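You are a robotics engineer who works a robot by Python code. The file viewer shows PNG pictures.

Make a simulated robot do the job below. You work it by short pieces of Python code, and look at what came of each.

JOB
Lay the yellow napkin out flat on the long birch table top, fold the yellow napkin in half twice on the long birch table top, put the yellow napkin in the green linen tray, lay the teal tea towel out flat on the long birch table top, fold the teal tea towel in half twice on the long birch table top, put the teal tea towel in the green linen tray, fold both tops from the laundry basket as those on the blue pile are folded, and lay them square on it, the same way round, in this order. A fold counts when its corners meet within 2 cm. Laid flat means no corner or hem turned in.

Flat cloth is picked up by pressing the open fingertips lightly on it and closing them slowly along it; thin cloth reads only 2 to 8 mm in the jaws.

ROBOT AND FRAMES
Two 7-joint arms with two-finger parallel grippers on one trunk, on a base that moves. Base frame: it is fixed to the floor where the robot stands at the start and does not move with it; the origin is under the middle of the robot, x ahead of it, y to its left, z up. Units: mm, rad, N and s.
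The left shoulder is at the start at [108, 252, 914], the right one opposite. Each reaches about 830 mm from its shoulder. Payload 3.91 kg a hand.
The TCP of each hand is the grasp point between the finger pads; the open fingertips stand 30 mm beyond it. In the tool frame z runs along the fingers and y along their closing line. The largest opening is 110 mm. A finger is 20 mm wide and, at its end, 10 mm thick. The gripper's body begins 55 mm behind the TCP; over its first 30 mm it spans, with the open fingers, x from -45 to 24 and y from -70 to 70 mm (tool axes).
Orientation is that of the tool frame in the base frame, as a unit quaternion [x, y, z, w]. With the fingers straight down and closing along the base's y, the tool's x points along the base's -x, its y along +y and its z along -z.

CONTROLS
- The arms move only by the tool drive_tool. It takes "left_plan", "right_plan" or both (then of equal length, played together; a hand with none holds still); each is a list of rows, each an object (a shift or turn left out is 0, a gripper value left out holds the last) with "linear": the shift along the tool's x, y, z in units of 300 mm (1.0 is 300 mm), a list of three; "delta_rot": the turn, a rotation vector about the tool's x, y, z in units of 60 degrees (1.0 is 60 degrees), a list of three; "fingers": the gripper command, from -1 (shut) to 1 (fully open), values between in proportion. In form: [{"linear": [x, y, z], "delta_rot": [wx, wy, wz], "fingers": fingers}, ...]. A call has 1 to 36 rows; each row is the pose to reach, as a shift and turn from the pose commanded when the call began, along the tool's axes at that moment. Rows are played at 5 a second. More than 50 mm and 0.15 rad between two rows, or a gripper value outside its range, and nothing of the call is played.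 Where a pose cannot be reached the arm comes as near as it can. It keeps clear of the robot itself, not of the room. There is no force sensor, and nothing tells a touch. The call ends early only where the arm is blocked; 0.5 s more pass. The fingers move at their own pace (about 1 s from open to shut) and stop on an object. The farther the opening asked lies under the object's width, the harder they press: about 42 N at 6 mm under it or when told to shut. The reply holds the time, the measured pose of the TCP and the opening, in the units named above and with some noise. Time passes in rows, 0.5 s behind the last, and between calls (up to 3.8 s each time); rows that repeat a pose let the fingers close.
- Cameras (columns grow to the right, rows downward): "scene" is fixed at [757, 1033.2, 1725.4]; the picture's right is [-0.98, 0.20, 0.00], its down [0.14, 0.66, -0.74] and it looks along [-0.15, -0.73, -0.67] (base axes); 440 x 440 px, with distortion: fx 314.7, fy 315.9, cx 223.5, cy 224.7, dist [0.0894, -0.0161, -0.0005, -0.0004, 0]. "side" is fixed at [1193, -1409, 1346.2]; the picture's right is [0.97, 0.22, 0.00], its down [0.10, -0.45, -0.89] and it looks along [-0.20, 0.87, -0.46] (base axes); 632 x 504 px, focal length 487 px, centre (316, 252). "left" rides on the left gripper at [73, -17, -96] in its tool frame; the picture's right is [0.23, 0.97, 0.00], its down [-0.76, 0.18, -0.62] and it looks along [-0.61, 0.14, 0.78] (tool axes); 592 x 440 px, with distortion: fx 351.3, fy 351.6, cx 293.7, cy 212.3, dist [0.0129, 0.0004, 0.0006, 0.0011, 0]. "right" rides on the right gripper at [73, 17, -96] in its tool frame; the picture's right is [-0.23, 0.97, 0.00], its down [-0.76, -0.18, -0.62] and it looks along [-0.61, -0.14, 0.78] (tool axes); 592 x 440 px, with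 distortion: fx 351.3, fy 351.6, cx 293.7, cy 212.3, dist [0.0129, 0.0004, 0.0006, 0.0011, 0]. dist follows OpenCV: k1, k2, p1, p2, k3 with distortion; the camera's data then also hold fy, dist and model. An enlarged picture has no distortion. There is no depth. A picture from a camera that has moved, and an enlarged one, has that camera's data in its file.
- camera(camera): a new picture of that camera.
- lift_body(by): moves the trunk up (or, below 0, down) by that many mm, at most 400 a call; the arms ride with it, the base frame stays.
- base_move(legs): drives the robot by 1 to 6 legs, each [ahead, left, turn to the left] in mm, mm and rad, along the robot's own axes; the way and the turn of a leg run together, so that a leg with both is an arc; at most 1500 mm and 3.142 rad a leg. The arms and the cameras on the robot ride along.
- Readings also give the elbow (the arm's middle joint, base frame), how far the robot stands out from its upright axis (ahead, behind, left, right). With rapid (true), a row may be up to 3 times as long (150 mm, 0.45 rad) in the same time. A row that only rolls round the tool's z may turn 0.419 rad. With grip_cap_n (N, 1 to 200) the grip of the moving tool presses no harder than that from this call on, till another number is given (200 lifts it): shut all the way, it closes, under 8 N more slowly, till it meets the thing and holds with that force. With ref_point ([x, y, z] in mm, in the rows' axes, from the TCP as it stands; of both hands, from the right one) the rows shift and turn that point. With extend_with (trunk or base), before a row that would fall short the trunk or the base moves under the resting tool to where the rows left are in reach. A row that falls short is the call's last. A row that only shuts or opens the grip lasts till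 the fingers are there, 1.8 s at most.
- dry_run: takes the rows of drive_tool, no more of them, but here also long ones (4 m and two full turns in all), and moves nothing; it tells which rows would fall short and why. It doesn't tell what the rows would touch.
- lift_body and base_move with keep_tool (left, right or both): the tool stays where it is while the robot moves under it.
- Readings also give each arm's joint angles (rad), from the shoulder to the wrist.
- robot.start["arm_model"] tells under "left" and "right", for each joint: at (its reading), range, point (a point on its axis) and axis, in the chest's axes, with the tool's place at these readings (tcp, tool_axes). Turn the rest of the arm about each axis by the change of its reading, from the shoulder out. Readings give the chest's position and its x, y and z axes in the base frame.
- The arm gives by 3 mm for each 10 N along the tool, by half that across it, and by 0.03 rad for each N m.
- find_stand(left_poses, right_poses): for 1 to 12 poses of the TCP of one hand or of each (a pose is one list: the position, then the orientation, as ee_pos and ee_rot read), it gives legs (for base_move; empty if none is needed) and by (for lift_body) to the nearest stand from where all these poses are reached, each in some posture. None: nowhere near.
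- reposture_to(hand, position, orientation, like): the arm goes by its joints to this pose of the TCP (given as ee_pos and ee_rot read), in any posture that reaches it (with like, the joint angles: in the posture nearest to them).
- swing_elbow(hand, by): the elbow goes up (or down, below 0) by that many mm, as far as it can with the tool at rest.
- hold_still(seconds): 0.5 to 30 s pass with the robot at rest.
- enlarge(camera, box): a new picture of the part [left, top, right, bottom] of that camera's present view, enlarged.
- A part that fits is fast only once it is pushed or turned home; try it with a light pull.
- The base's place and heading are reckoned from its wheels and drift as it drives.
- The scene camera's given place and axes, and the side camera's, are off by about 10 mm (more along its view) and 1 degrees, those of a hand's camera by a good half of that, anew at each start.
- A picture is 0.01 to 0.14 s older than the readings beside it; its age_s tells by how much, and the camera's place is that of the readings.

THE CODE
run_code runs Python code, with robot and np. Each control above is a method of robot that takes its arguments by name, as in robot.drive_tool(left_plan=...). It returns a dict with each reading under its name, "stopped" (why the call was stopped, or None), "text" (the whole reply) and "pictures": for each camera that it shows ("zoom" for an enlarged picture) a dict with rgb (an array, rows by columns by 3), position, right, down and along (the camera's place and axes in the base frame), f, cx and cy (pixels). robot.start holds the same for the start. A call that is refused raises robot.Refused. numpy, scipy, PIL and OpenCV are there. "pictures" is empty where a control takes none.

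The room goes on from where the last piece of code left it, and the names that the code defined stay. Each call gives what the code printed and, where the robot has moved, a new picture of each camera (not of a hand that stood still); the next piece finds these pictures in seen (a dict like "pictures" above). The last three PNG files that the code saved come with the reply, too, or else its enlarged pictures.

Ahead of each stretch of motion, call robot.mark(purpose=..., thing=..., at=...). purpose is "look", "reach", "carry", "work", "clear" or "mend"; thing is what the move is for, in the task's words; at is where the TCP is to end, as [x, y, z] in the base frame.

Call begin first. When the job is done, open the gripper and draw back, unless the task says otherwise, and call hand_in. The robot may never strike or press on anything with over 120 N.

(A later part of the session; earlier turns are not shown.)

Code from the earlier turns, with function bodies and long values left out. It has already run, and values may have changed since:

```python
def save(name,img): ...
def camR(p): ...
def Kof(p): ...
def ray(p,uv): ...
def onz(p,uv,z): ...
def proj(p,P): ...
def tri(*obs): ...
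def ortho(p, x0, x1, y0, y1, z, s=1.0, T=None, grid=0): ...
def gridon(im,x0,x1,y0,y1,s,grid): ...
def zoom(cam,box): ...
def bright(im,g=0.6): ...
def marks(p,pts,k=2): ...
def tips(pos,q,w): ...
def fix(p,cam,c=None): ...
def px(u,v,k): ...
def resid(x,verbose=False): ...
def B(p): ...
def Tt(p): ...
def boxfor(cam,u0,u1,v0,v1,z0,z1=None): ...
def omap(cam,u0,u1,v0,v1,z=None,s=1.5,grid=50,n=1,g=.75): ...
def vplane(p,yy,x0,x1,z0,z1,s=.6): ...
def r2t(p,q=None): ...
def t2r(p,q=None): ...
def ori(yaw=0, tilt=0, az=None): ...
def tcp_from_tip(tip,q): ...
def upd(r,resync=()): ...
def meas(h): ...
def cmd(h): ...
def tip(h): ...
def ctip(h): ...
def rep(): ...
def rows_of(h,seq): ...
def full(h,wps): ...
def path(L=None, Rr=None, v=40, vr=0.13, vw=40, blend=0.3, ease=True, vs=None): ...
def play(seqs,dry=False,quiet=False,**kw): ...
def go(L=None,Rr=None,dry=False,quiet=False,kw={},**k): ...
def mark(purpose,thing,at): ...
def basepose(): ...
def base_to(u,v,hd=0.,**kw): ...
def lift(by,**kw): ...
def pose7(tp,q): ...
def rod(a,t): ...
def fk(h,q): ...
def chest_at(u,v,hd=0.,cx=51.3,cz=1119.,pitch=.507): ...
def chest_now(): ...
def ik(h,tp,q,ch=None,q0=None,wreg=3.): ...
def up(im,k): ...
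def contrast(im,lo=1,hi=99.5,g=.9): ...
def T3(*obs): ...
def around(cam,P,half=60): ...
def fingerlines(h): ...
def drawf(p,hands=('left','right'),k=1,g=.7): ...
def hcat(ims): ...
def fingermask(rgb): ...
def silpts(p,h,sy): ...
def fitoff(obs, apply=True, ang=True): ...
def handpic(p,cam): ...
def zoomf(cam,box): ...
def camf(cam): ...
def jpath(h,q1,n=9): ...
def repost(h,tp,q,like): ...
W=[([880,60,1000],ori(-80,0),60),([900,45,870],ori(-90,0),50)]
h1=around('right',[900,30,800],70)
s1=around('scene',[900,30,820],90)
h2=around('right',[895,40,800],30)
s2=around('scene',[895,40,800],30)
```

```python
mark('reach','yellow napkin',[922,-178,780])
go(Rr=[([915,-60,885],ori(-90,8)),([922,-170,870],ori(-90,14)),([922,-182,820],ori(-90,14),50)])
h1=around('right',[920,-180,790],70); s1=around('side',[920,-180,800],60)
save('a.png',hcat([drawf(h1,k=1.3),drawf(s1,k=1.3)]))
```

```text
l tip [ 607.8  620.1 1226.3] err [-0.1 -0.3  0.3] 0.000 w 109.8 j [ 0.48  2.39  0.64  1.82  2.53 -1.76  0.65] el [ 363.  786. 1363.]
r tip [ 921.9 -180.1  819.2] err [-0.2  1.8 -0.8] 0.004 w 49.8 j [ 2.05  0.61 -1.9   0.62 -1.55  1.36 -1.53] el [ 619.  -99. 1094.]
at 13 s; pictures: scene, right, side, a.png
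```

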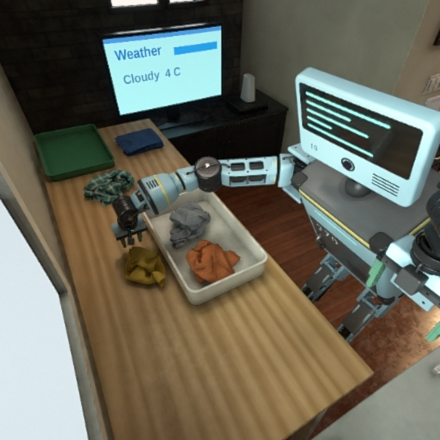

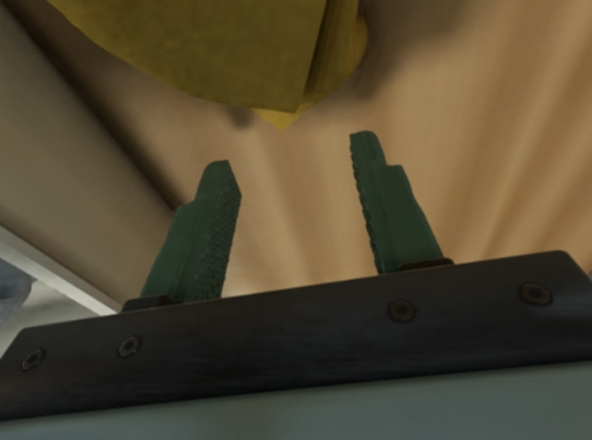

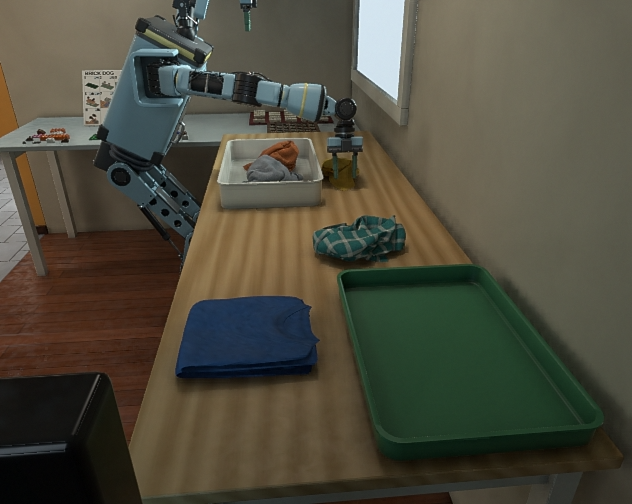

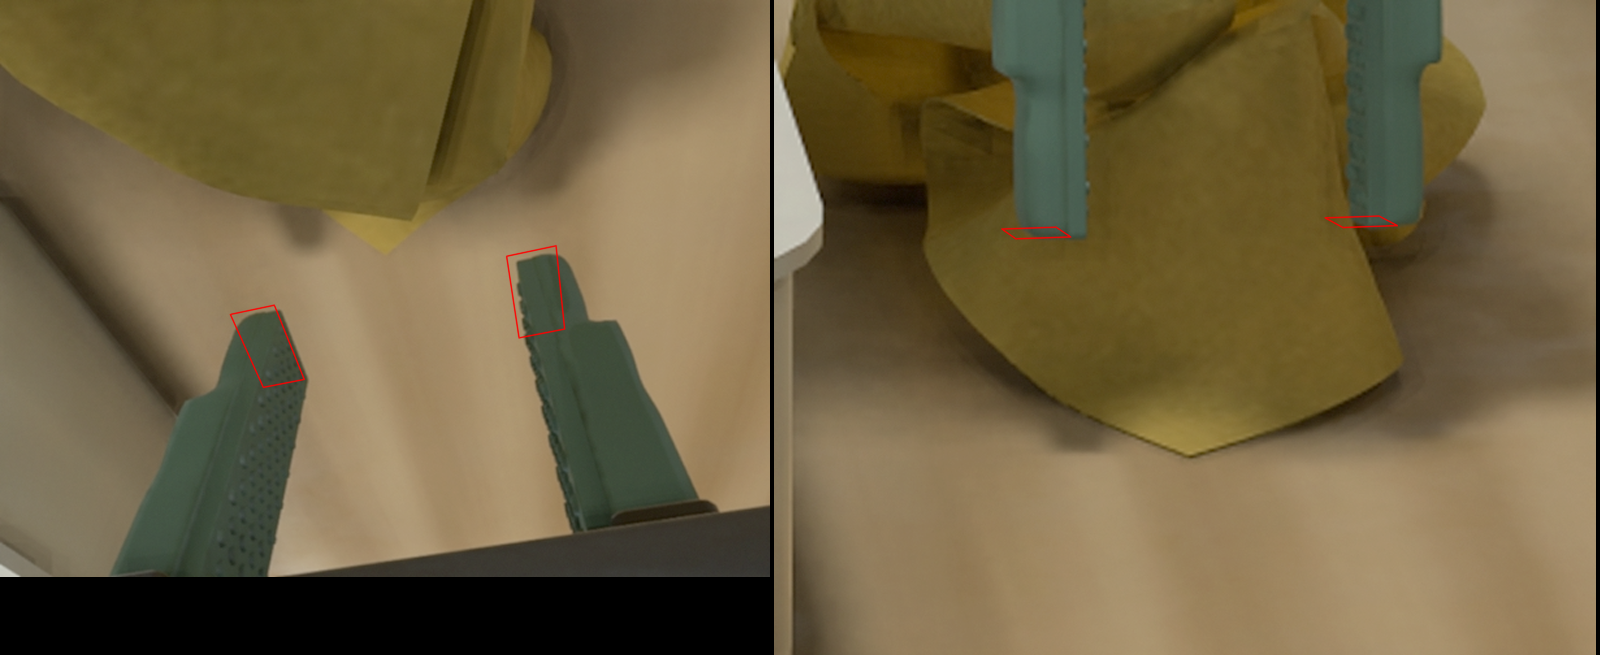

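```python
print(T3((h1,px(385,253,1.3)),(s1,px(1190-774,456,1.3))))
print(Tt(onz(h1,px(385,253,1.3),783)),Tt(onz(h1,px(325,210,1.3),785)),Tt(onz(h1,px(460,195,1.3),785)))
```

```text
(array([ 918.3, -192.6,  779.8]), array([1.1, 1.1]))
[ 917.76377408 -189.85280747  783.        ] [ 907.23116574 -171.9190657   785.        ] [ 939.66124392 -176.1077216   785.        ]
at 13 s; pictures: none, as the robot has not moved
```

```python
go(Rr=[([922,-172,795],),([922,-171,780.5],)],vs=[20,8])
s1=around('side',[920,-175,795],45); h1=around('right',[920,-175,790],60)
save('a.png',hcat([drawf(h1,k=1.2),drawf(s1,k=1.2)]))
```

```text
l tip [ 607.4  620.6 1226.4] err [-0.6  0.2  0.4] 0.002 w 109.8 j [ 0.48  2.39  0.64  1.82  2.53 -1.76  0.65] el [ 363.  786. 1363.]
r tip [ 921.3 -170.2  783. ] err [-0.8  0.7  2.5] 0.003 w 50.0 j [ 1.98  0.57 -1.9   0.58 -1.55  1.3  -1.52] el [ 625.  -89. 1071.]
at 14 s; pictures: scene, right, side, a.png
```

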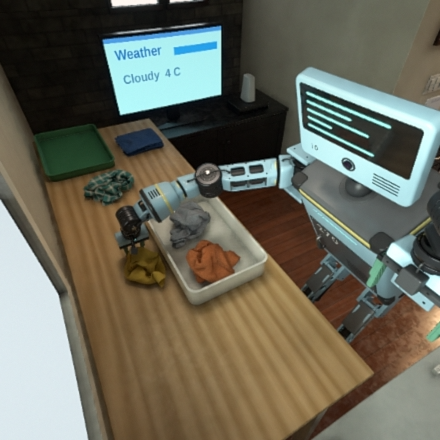

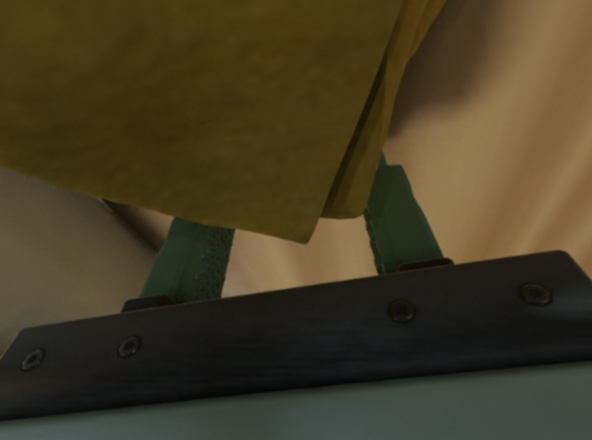

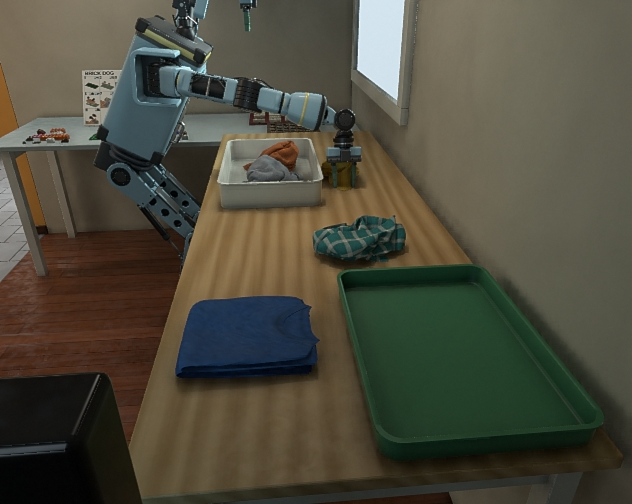

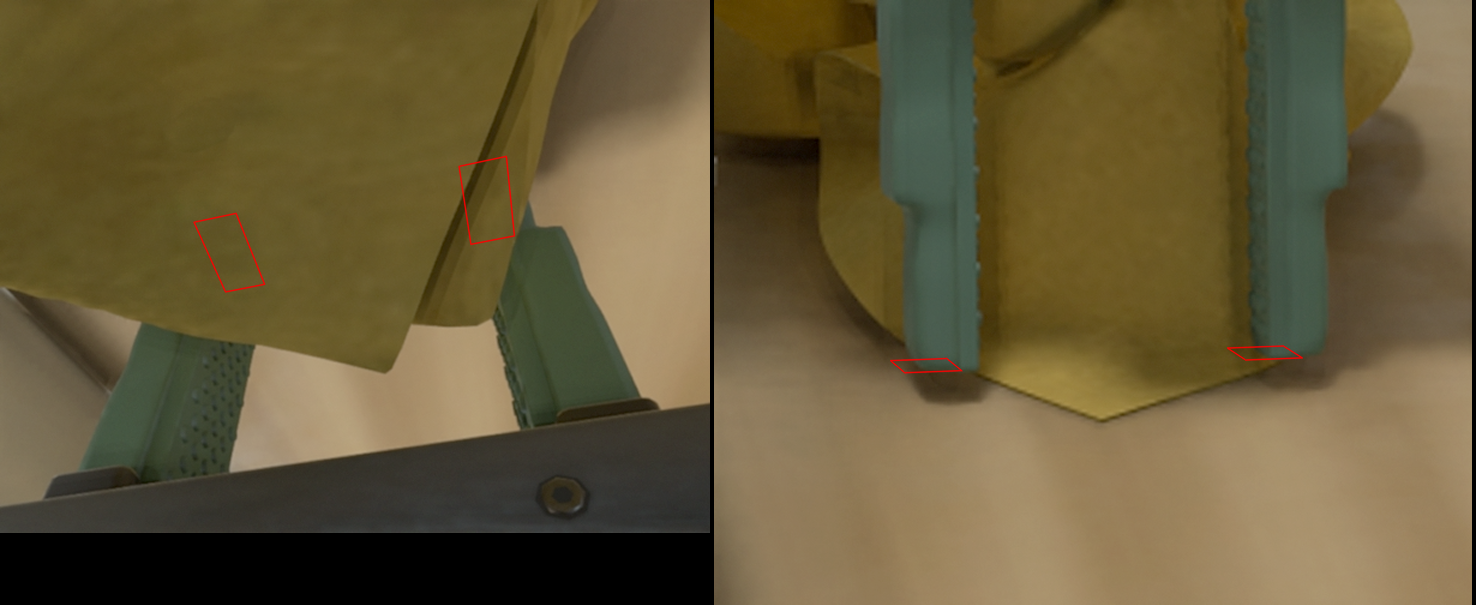

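```python
go(Rr=[([922,-171,779.5],None,44),(None,None,0)],vw=7,ease=False)
s1=around('side',[920,-175,795],45)
mark('work','yellow napkin',[900,-100,960])
go(Rr=[([920,-172,830],)],v=20)
s2=around('side',[920,-175,825],45)
save('a.png',hcat([drawf(s1,k=1.2),drawf(s2,k=1.2)]))
```

```text
l tip [ 607.5  620.6 1226.3] err [-0.5  0.2  0.3] 0.002 w 109.8 j [ 0.48  2.39  0.64  1.82  2.53 -1.76  0.65] el [ 363.  786. 1363.]
r tip [ 924.1 -171.3  782.8] err [ 1.9 -0.4  3.3] 0.005 w 1.9 j [ 1.98  0.56 -1.89  0.56 -1.55  1.3  -1.52] el [ 624.  -82. 1070.]
l tip [ 607.5  620.9 1225.2] err [-0.4  0.4 -0.8] 0.002 w 109.8 j [ 0.48  2.39  0.64  1.82  2.53 -1.76  0.65] el [ 363.  786. 1363.]
r tip [ 920.4 -171.3  831.1] err [0.4 0.8 1.1] 0.005 w 1.9 j [ 2.08  0.62 -1.9   0.69 -1.57  1.38 -1.49] el [ 617. -102. 1099.]
at 20 s; pictures: scene, right, side, a.png
```

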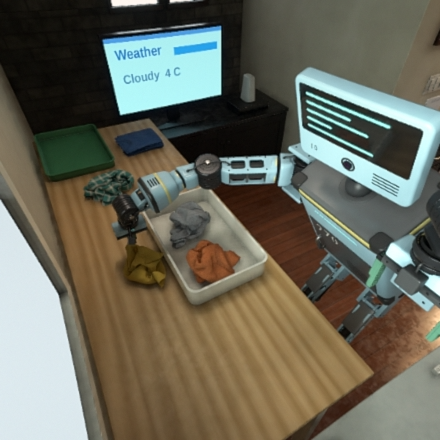

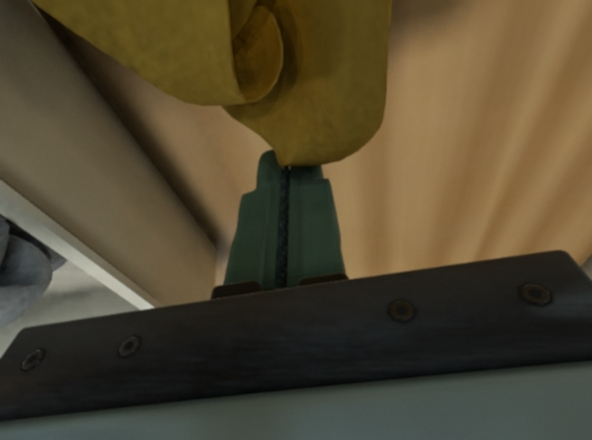

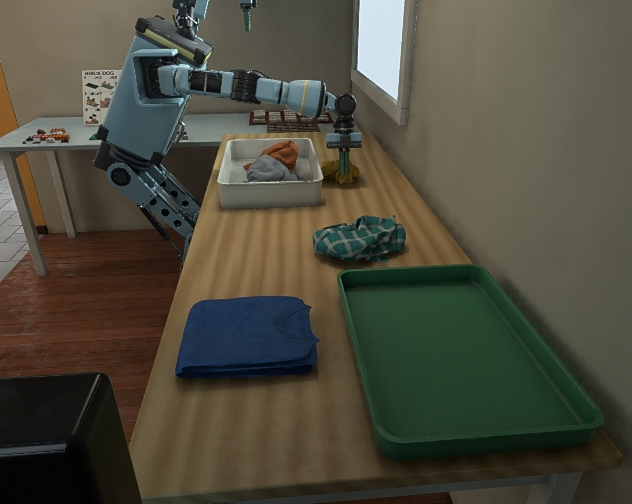

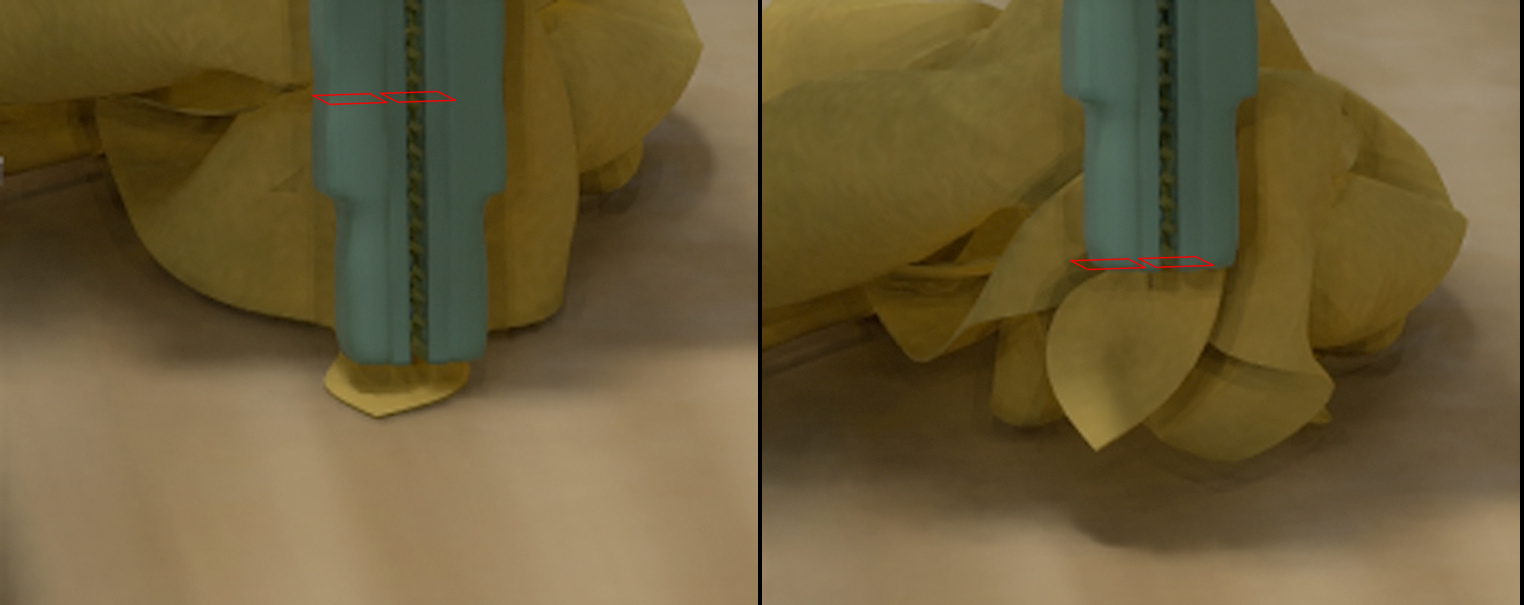

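```python
W=[([915,-120,980],ori(-75,20)),([915,0,1180],ori(-45,40)),([900,180,1290],ori(-15,55)),([830,330,1300],ori(0,60))]
go(Rr=W,dry=True)
mark('work','yellow napkin',[830,330,1300])
go(Rr=W)
s1=around('scene',[830,330,1080],300); s2=around('side',[830,330,1060],290)
save('a.png',hcat([up(bright(s1['rgb']),2),up(bright(s2['rgb']),1.75)]))
```

```text
dry 20 rows: every row is in reach
l tip [ 607.7  620.8 1225.1] err [-0.2  0.4 -0.9] 0.000 w 109.8 j [ 0.48  2.39  0.64  1.83  2.53 -1.76  0.65] el [ 358.  786. 1367.]
r tip [ 829.9  331.3 1299.6] err [-0.2  1.3 -0.5] 0.005 w 1.9 j [ 2.75  0.18 -1.44  1.52 -1.95  1.61 -1.82] el [ 586.   42. 1321.]
at 26 s; pictures: scene, right, side, a.png
```

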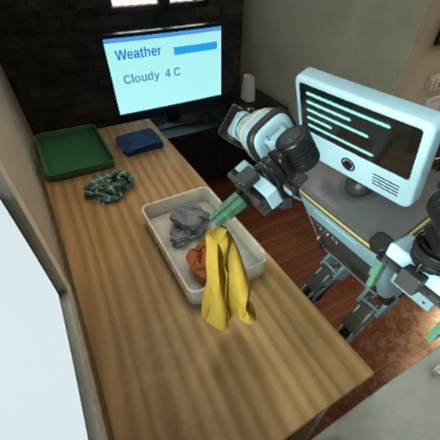

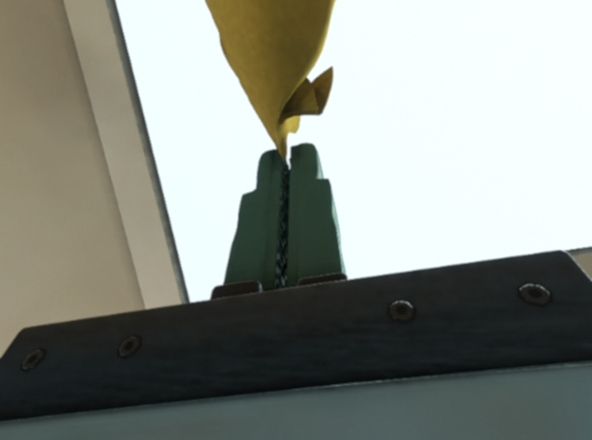

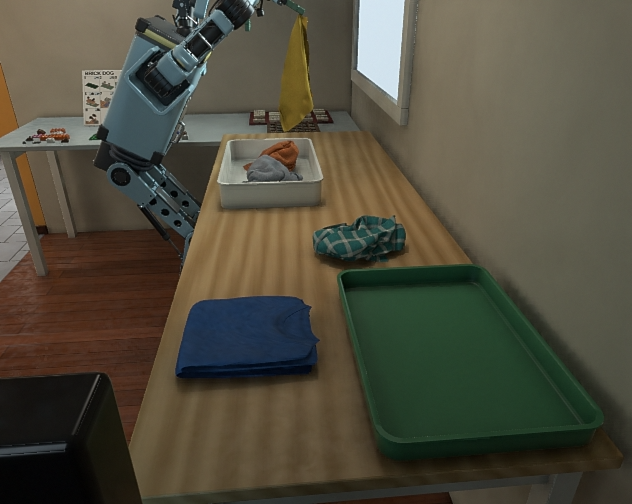

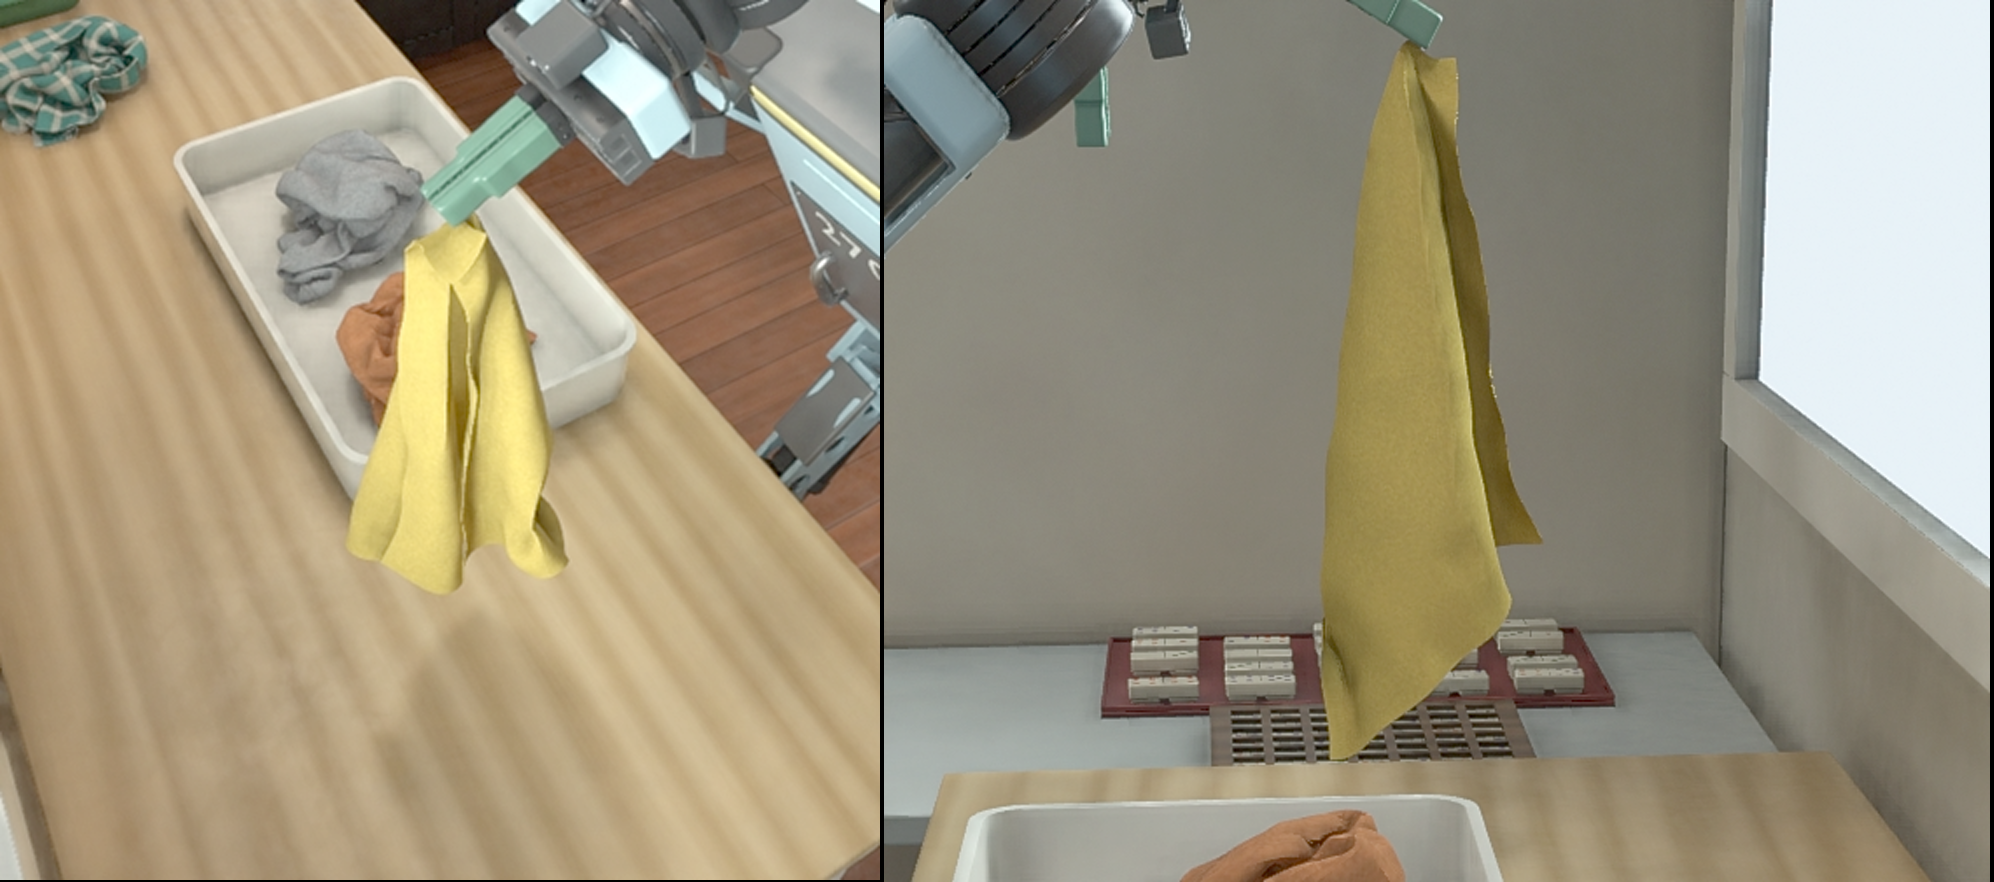

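```python
s1=around('scene',[840,340,1000],130); s2=around('side',[840,340,960],130); s3=around('scene',[830,330,1200],110)
save('a.png',hcat([up(contrast(s1['rgb']),2),up(contrast(s3['rgb']),2)]));save('b.png',up(contrast(s2['rgb']),1.6))
```

```text
at 31 s; pictures: a.png, b.png
```

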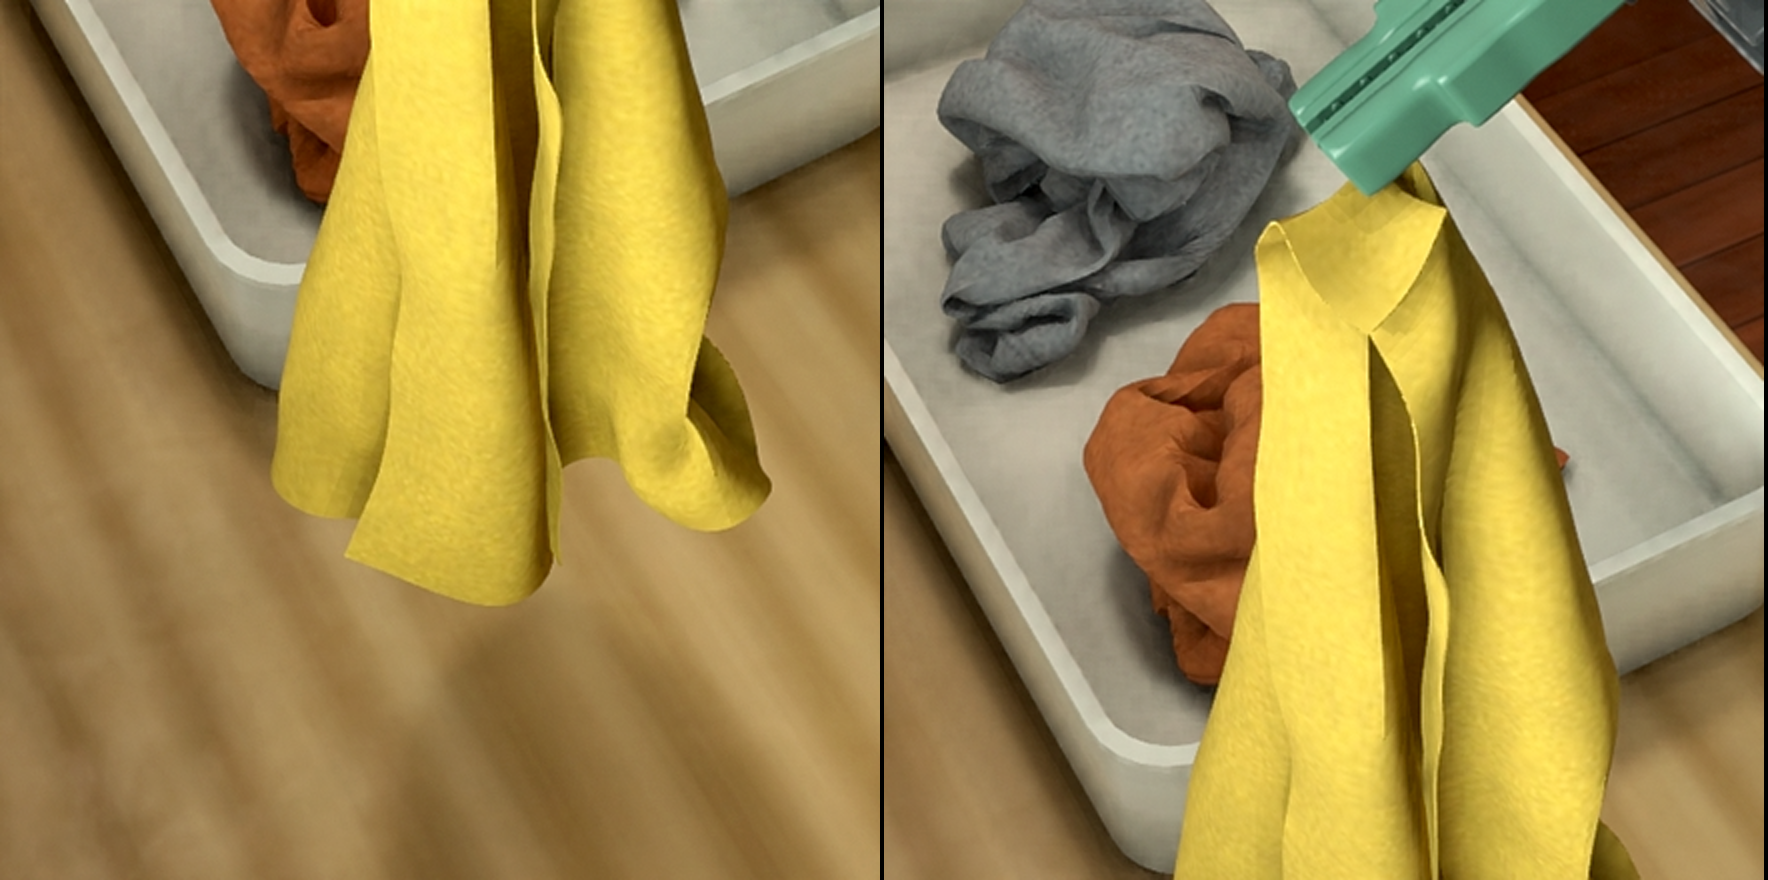

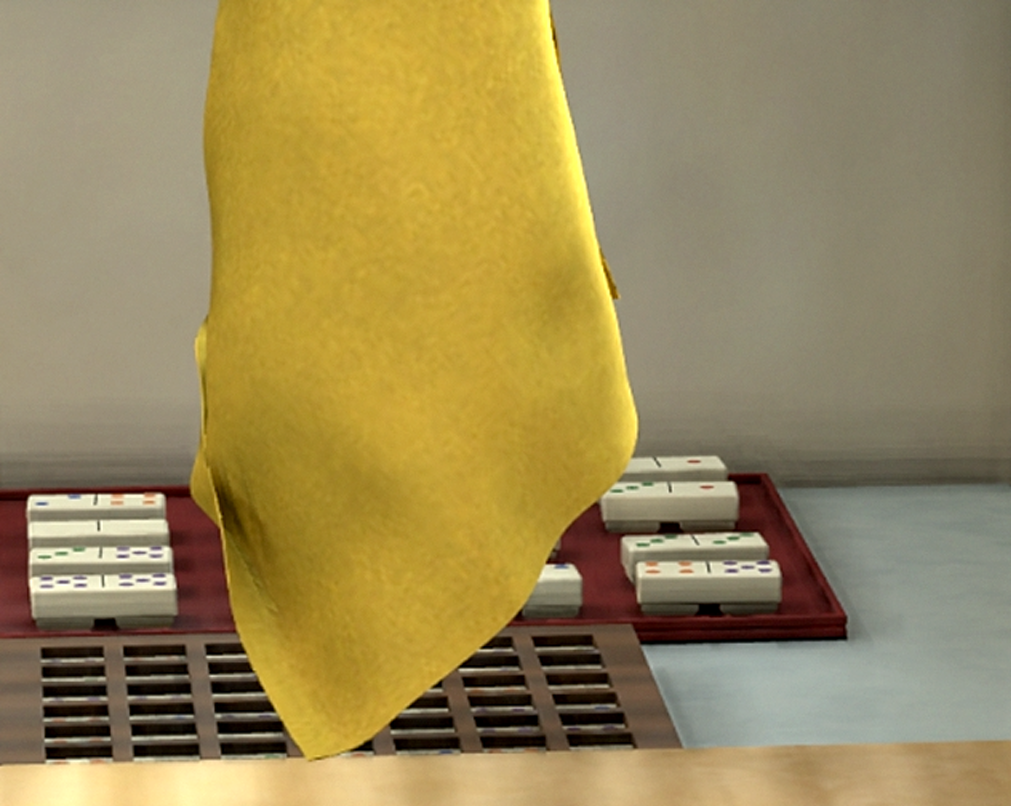

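```python
print('A',T3((s1,px(347,554,2)),(s2,px(618,297,1.6))))
print('B',T3((s1,px(706,338,2)),(s2,px(206,318,1.6))))
print('fold',T3((s1,px(280,495,2)),(s2,px(636,440,1.6))))
print('low',Tt(ray(s2,px(308,758,1.6))[0]),[Tt(onz(s2,px(308,758,1.6),z)).round() for z in(840,850,860)])
for z in (970,960,950,940): print(z,Tt(onz(s1,px(450,595,2),z)).round(),Tt(onz(s1,px(545,585,2),z)).round(),Tt(onz(s1,px(350,518,2),z-40)).round())
l1=camf('left'); save('a.png',up(l1['rgb'],1.5))
```

```text
A (array([877.6, 353.1, 990.3]), array([0., 0.]))
B (array([745.6, 340.1, 988. ]), array([1.6, 1.6]))
fold (array([878.8, 306. , 954.3]), array([0.1, 0.1]))
low [ 0.04104908  0.97044166 -0.23781919] [array([774., 370., 840.]), array([773., 329., 850.]), array([771., 288., 860.])]
970 [853. 369. 970.] [827. 380. 970.] [858. 310. 930.]
960 [850. 364. 960.] [824. 375. 960.] [856. 305. 920.]
950 [848. 359. 950.] [821. 370. 950.] [853. 300. 910.]
940 [845. 354. 940.] [818. 365. 940.] [851. 294. 900.]
at 32 s; pictures: a.png
```

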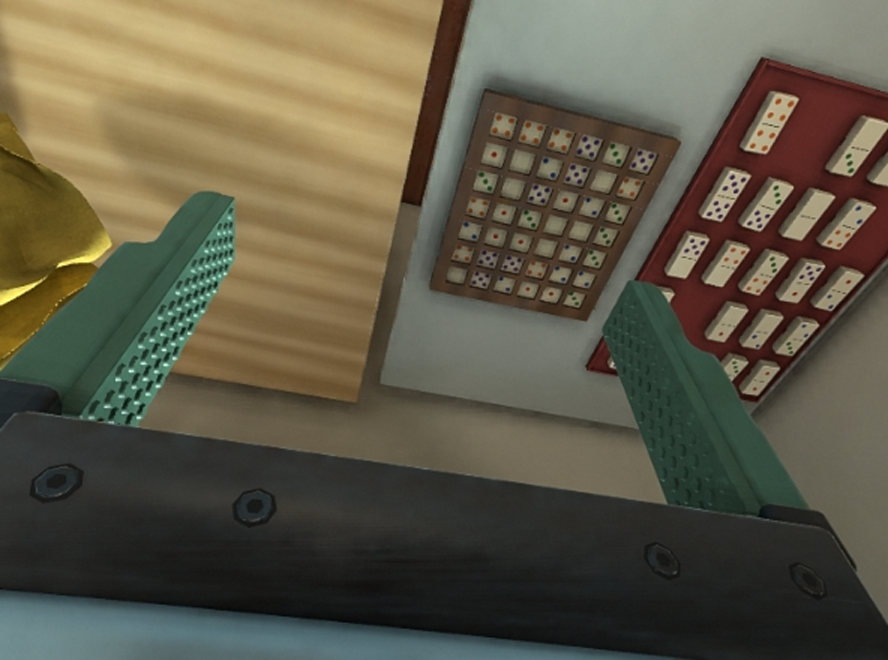

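```python
WR=[([790,315,1290],ori(50,52)),([765,300,1285],ori(100,45))]
WL=[([680,560,1100],ori(-55,30),80),([735,455,985],ori(-90,65),50)]
for h,W in(('right',WR),('left',WL)):
    q0=None
    for w in W:
        q0,e,el=ik(h,w[0],w[1],q0=q0); print(h,q0.round(2),round(e,1),el.round())
go(WL,WR,dry=True)
```

```text
right [ 2.68  0.53 -1.38  1.62 -1.33  1.15 -2.73] 0.0 [ 577.  -72. 1283.]
right [ 2.08  0.11 -0.34  1.52 -1.47  1.96 -2.95] 98.9 [ 662.   45. 1138.]
left [ 0.38  2.14  0.5   2.18  2.34 -0.98 -0.23] 0.0 [ 379.  846. 1295.]
left [-0.77  2.08  1.11  1.93  2.81 -0.73 -1.44] 0.2 [ 509.  852. 1148.]
dry 17 rows: right hand would fall short: row 12, 13, 14, 15, 16, 17 (row 12: joint 7 at its end (1 is at the shoulder); short by 1.0 mm and 0.07 rad; another posture of the arm reaches the last pose; with extend_with the robot looks for a place from which the rows are in reach)
at 32 s; pictures: scene, side
```

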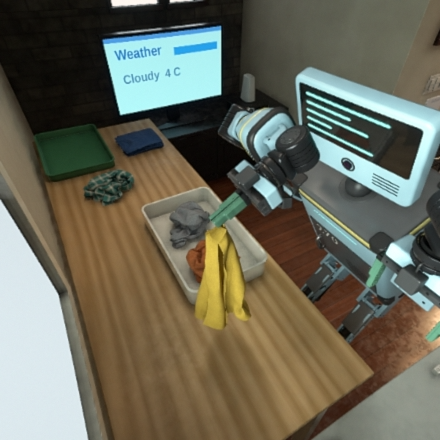

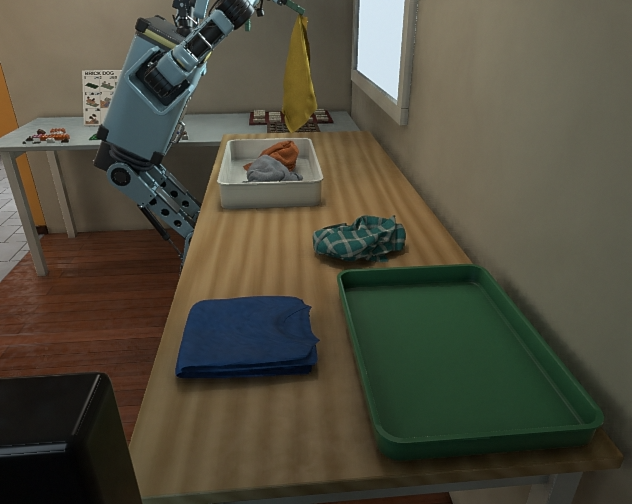

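```python
s1=around('scene',[820,340,1000],120); s2=around('side',[820,340,960],130); l1=zoomf('left',[0,40,180,260])
save('a.png',hcat([up(contrast(s1['rgb']),2),up(contrast(s2['rgb']),1.5)]));save('b.png',up(contrast(l1['rgb'],g=.6),1.6))
```

```text
at 32 s; pictures: a.png, b.png
```

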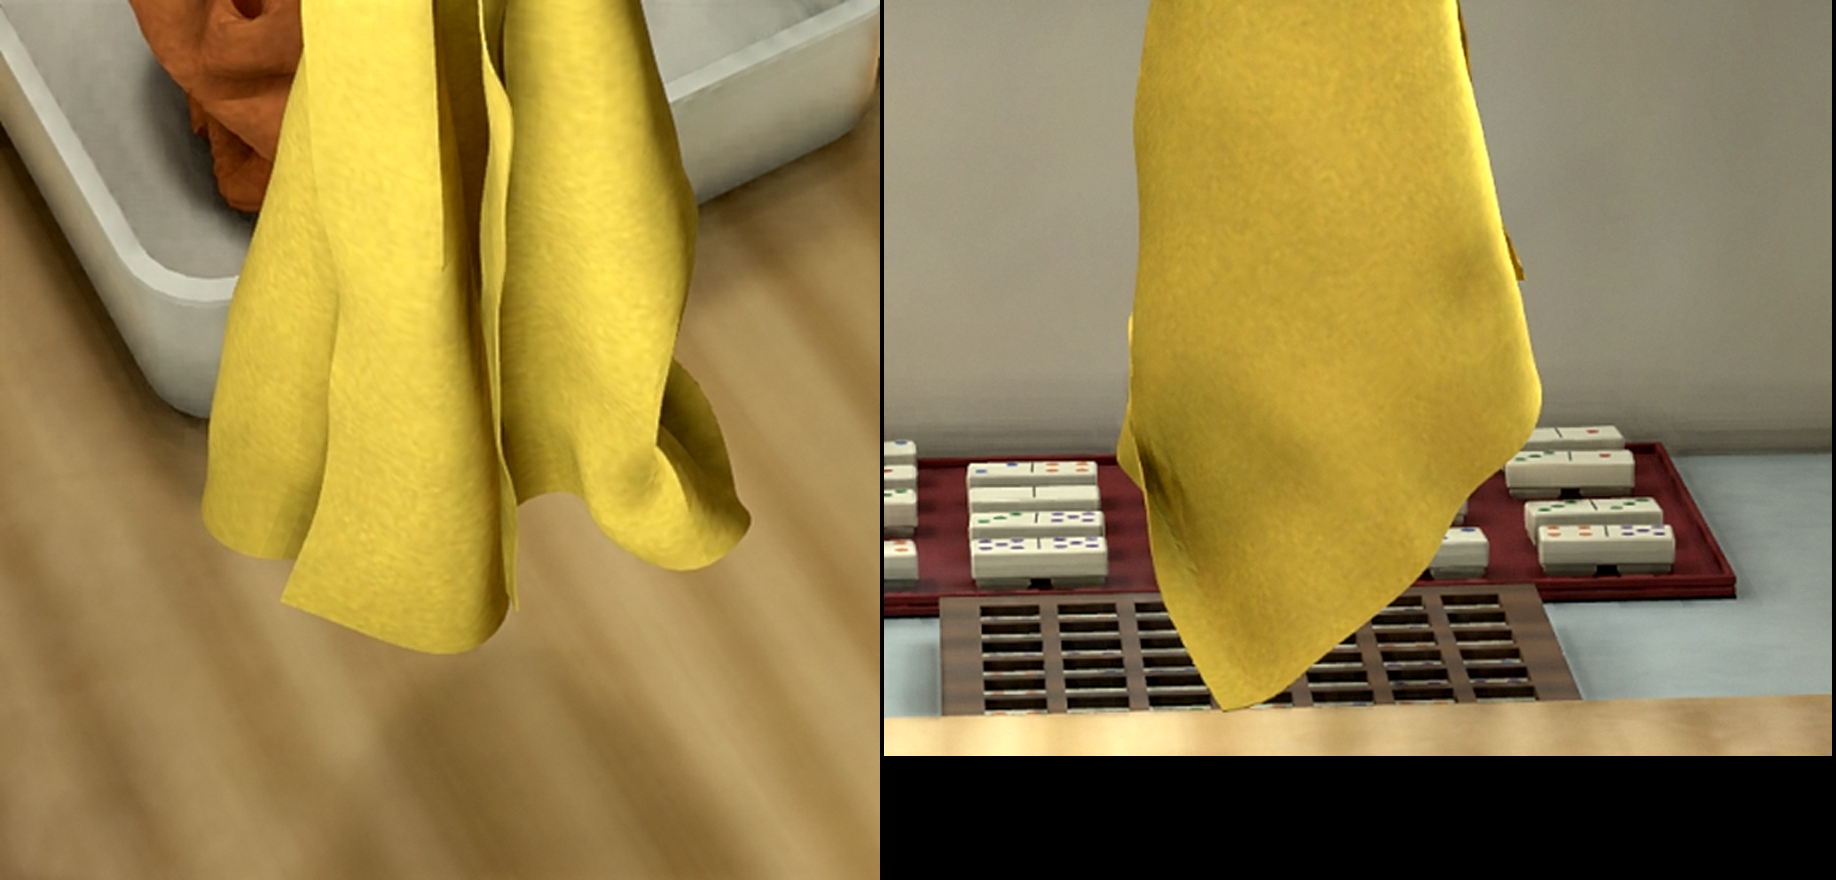

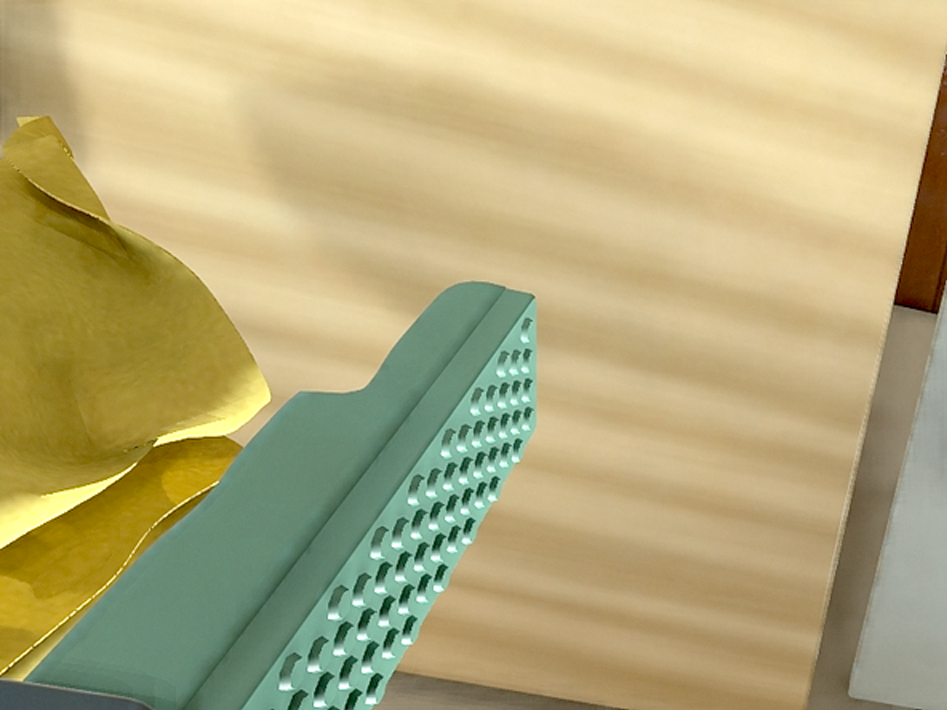

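```python
a=zoomf('scene',[190,215,250,275]); b=zoomf('scene',[190,255,250,315]); c=zoomf('side',[270,0,330,48]); d=zoomf('right',[180,0,400,170])
save('a.png',hcat([up(contrast(a['rgb'],lo=20,g=1.8),2),up(contrast(b['rgb'],lo=20,g=1.8),2)]));save('b.png',hcat([up(contrast(c['rgb']),1.3),up(bright(d['rgb'],.6),1.3)]))
```

```text
at 32 s; pictures: a.png, b.png
```

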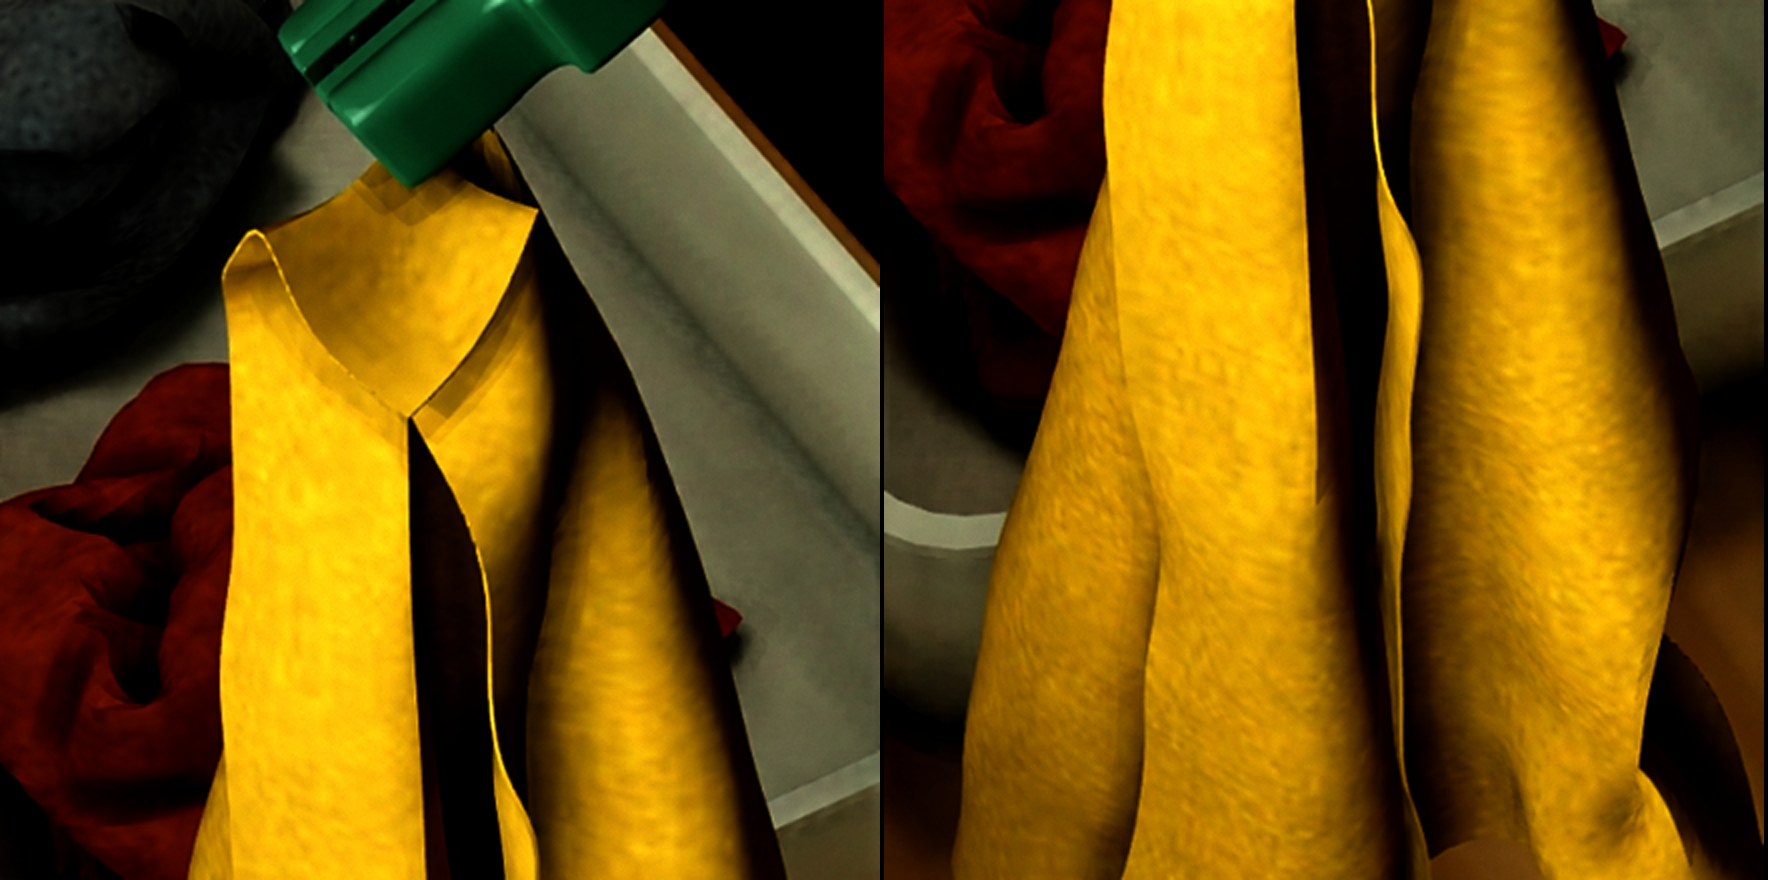

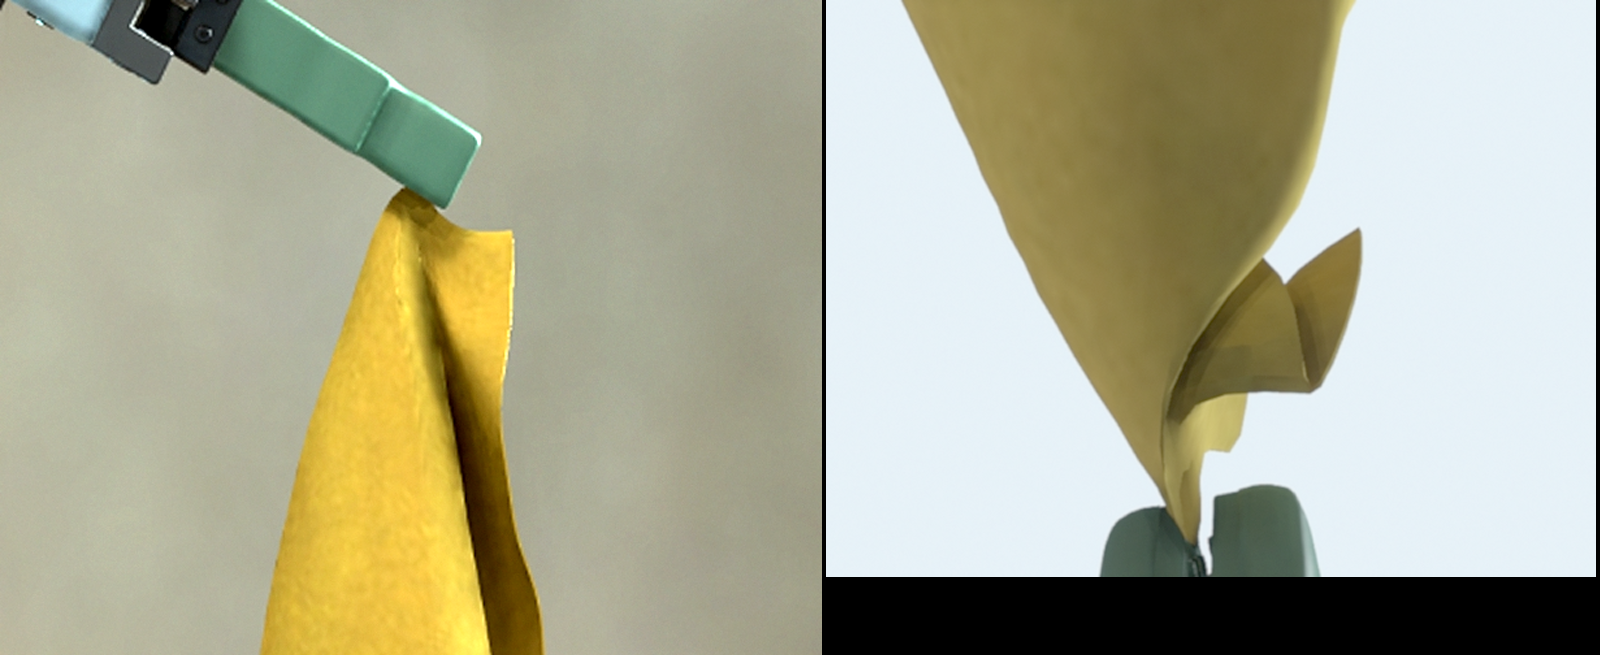

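```python
print('B',T3((s1,px(516,609,2)),(l1,px(270,398,1.6))))
print('B2',T3((s1,px(750,520,2)),(l1,px(270,398,1.6))))
print('B3',T3((s1,px(750,520,2)),(s2,px(1118-884,455,1.5))))
for z in (960,975,990,1005): 
    P=onz(s1,px(516,609,2),z); print(z,Tt(P).round(),proj(camf('left'),P).round())
```

```text
B (array([816.7, 380.4, 963.4]), array([5.1, 5.1]))
B2 (array([ 770.1,  417. , 1026.1]), array([4., 4.]))
B3 (array([734.9, 368. , 931.1]), array([2.4, 2.4]))
960 [815. 373. 960.] [ 64. 159.]
975 [819. 380. 975.] [ 65. 170.]
990 [823. 388. 990.] [ 65. 180.]
1005 [ 828.  395. 1005.] [ 66. 191.]
at 32 s; pictures: none, as the robot has not moved
```

```python
WR=[([810,320,1300],ori(15,60)),([790,310,1300],ori(30,60))]
WL=[([690,570,1100],ori(-55,30),80),([755,450,975],ori(-90,65),44)]
go(WL,WR,dry=True)
mark('reach','yellow napkin',[755,350,970])
go(WL,WR)
```

```text
dry 16 rows: every row is in reach
l tip [755.4 450.7 974.9] err [ 0.3  0.7 -0.2] 0.006 w 44.1 j [-0.87  2.12  1.2   1.84  2.79 -0.76 -1.45] el [ 524.  843. 1135.]
r tip [ 790.3  310.2 1300.3] err [0.3 0.1 0.2] 0.006 w 1.9 j [ 2.62  0.49 -1.25  1.8  -1.77  1.33 -2.21] el [ 587.  -59. 1274.]
at 36 s; pictures: scene, right, left, side
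```

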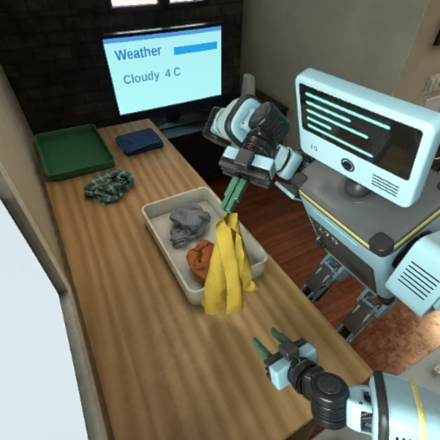

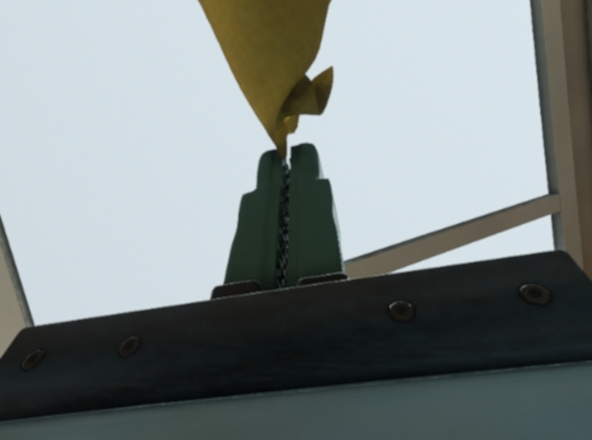

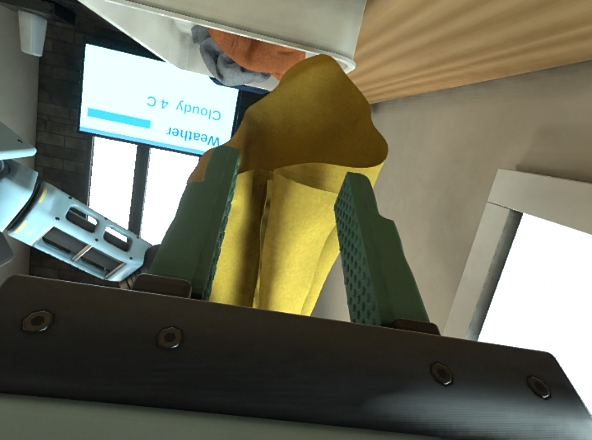

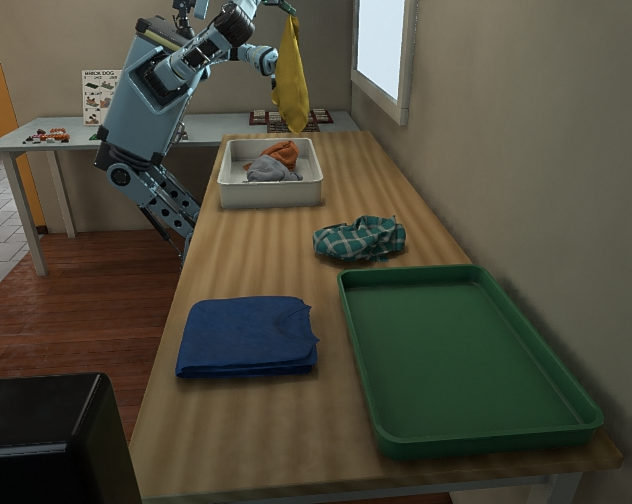

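```python
def settle(n=12):
    t=None
    for i in range(n):
        r=robot.camera(camera='side'); tt=r.get('t',None)
    return tt
s1=around('scene',[780,350,990],110); s2=around('side',[780,340,960],130); l1=around('left',[770,350,970],110)
save('a.png',hcat([up(contrast(s1['rgb']),2),up(contrast(s2['rgb']),1.5)]));save('b.png',up(contrast(l1['rgb'],g=.7),1.6))
```

```text
at 39 s; pictures: a.png, b.png
```

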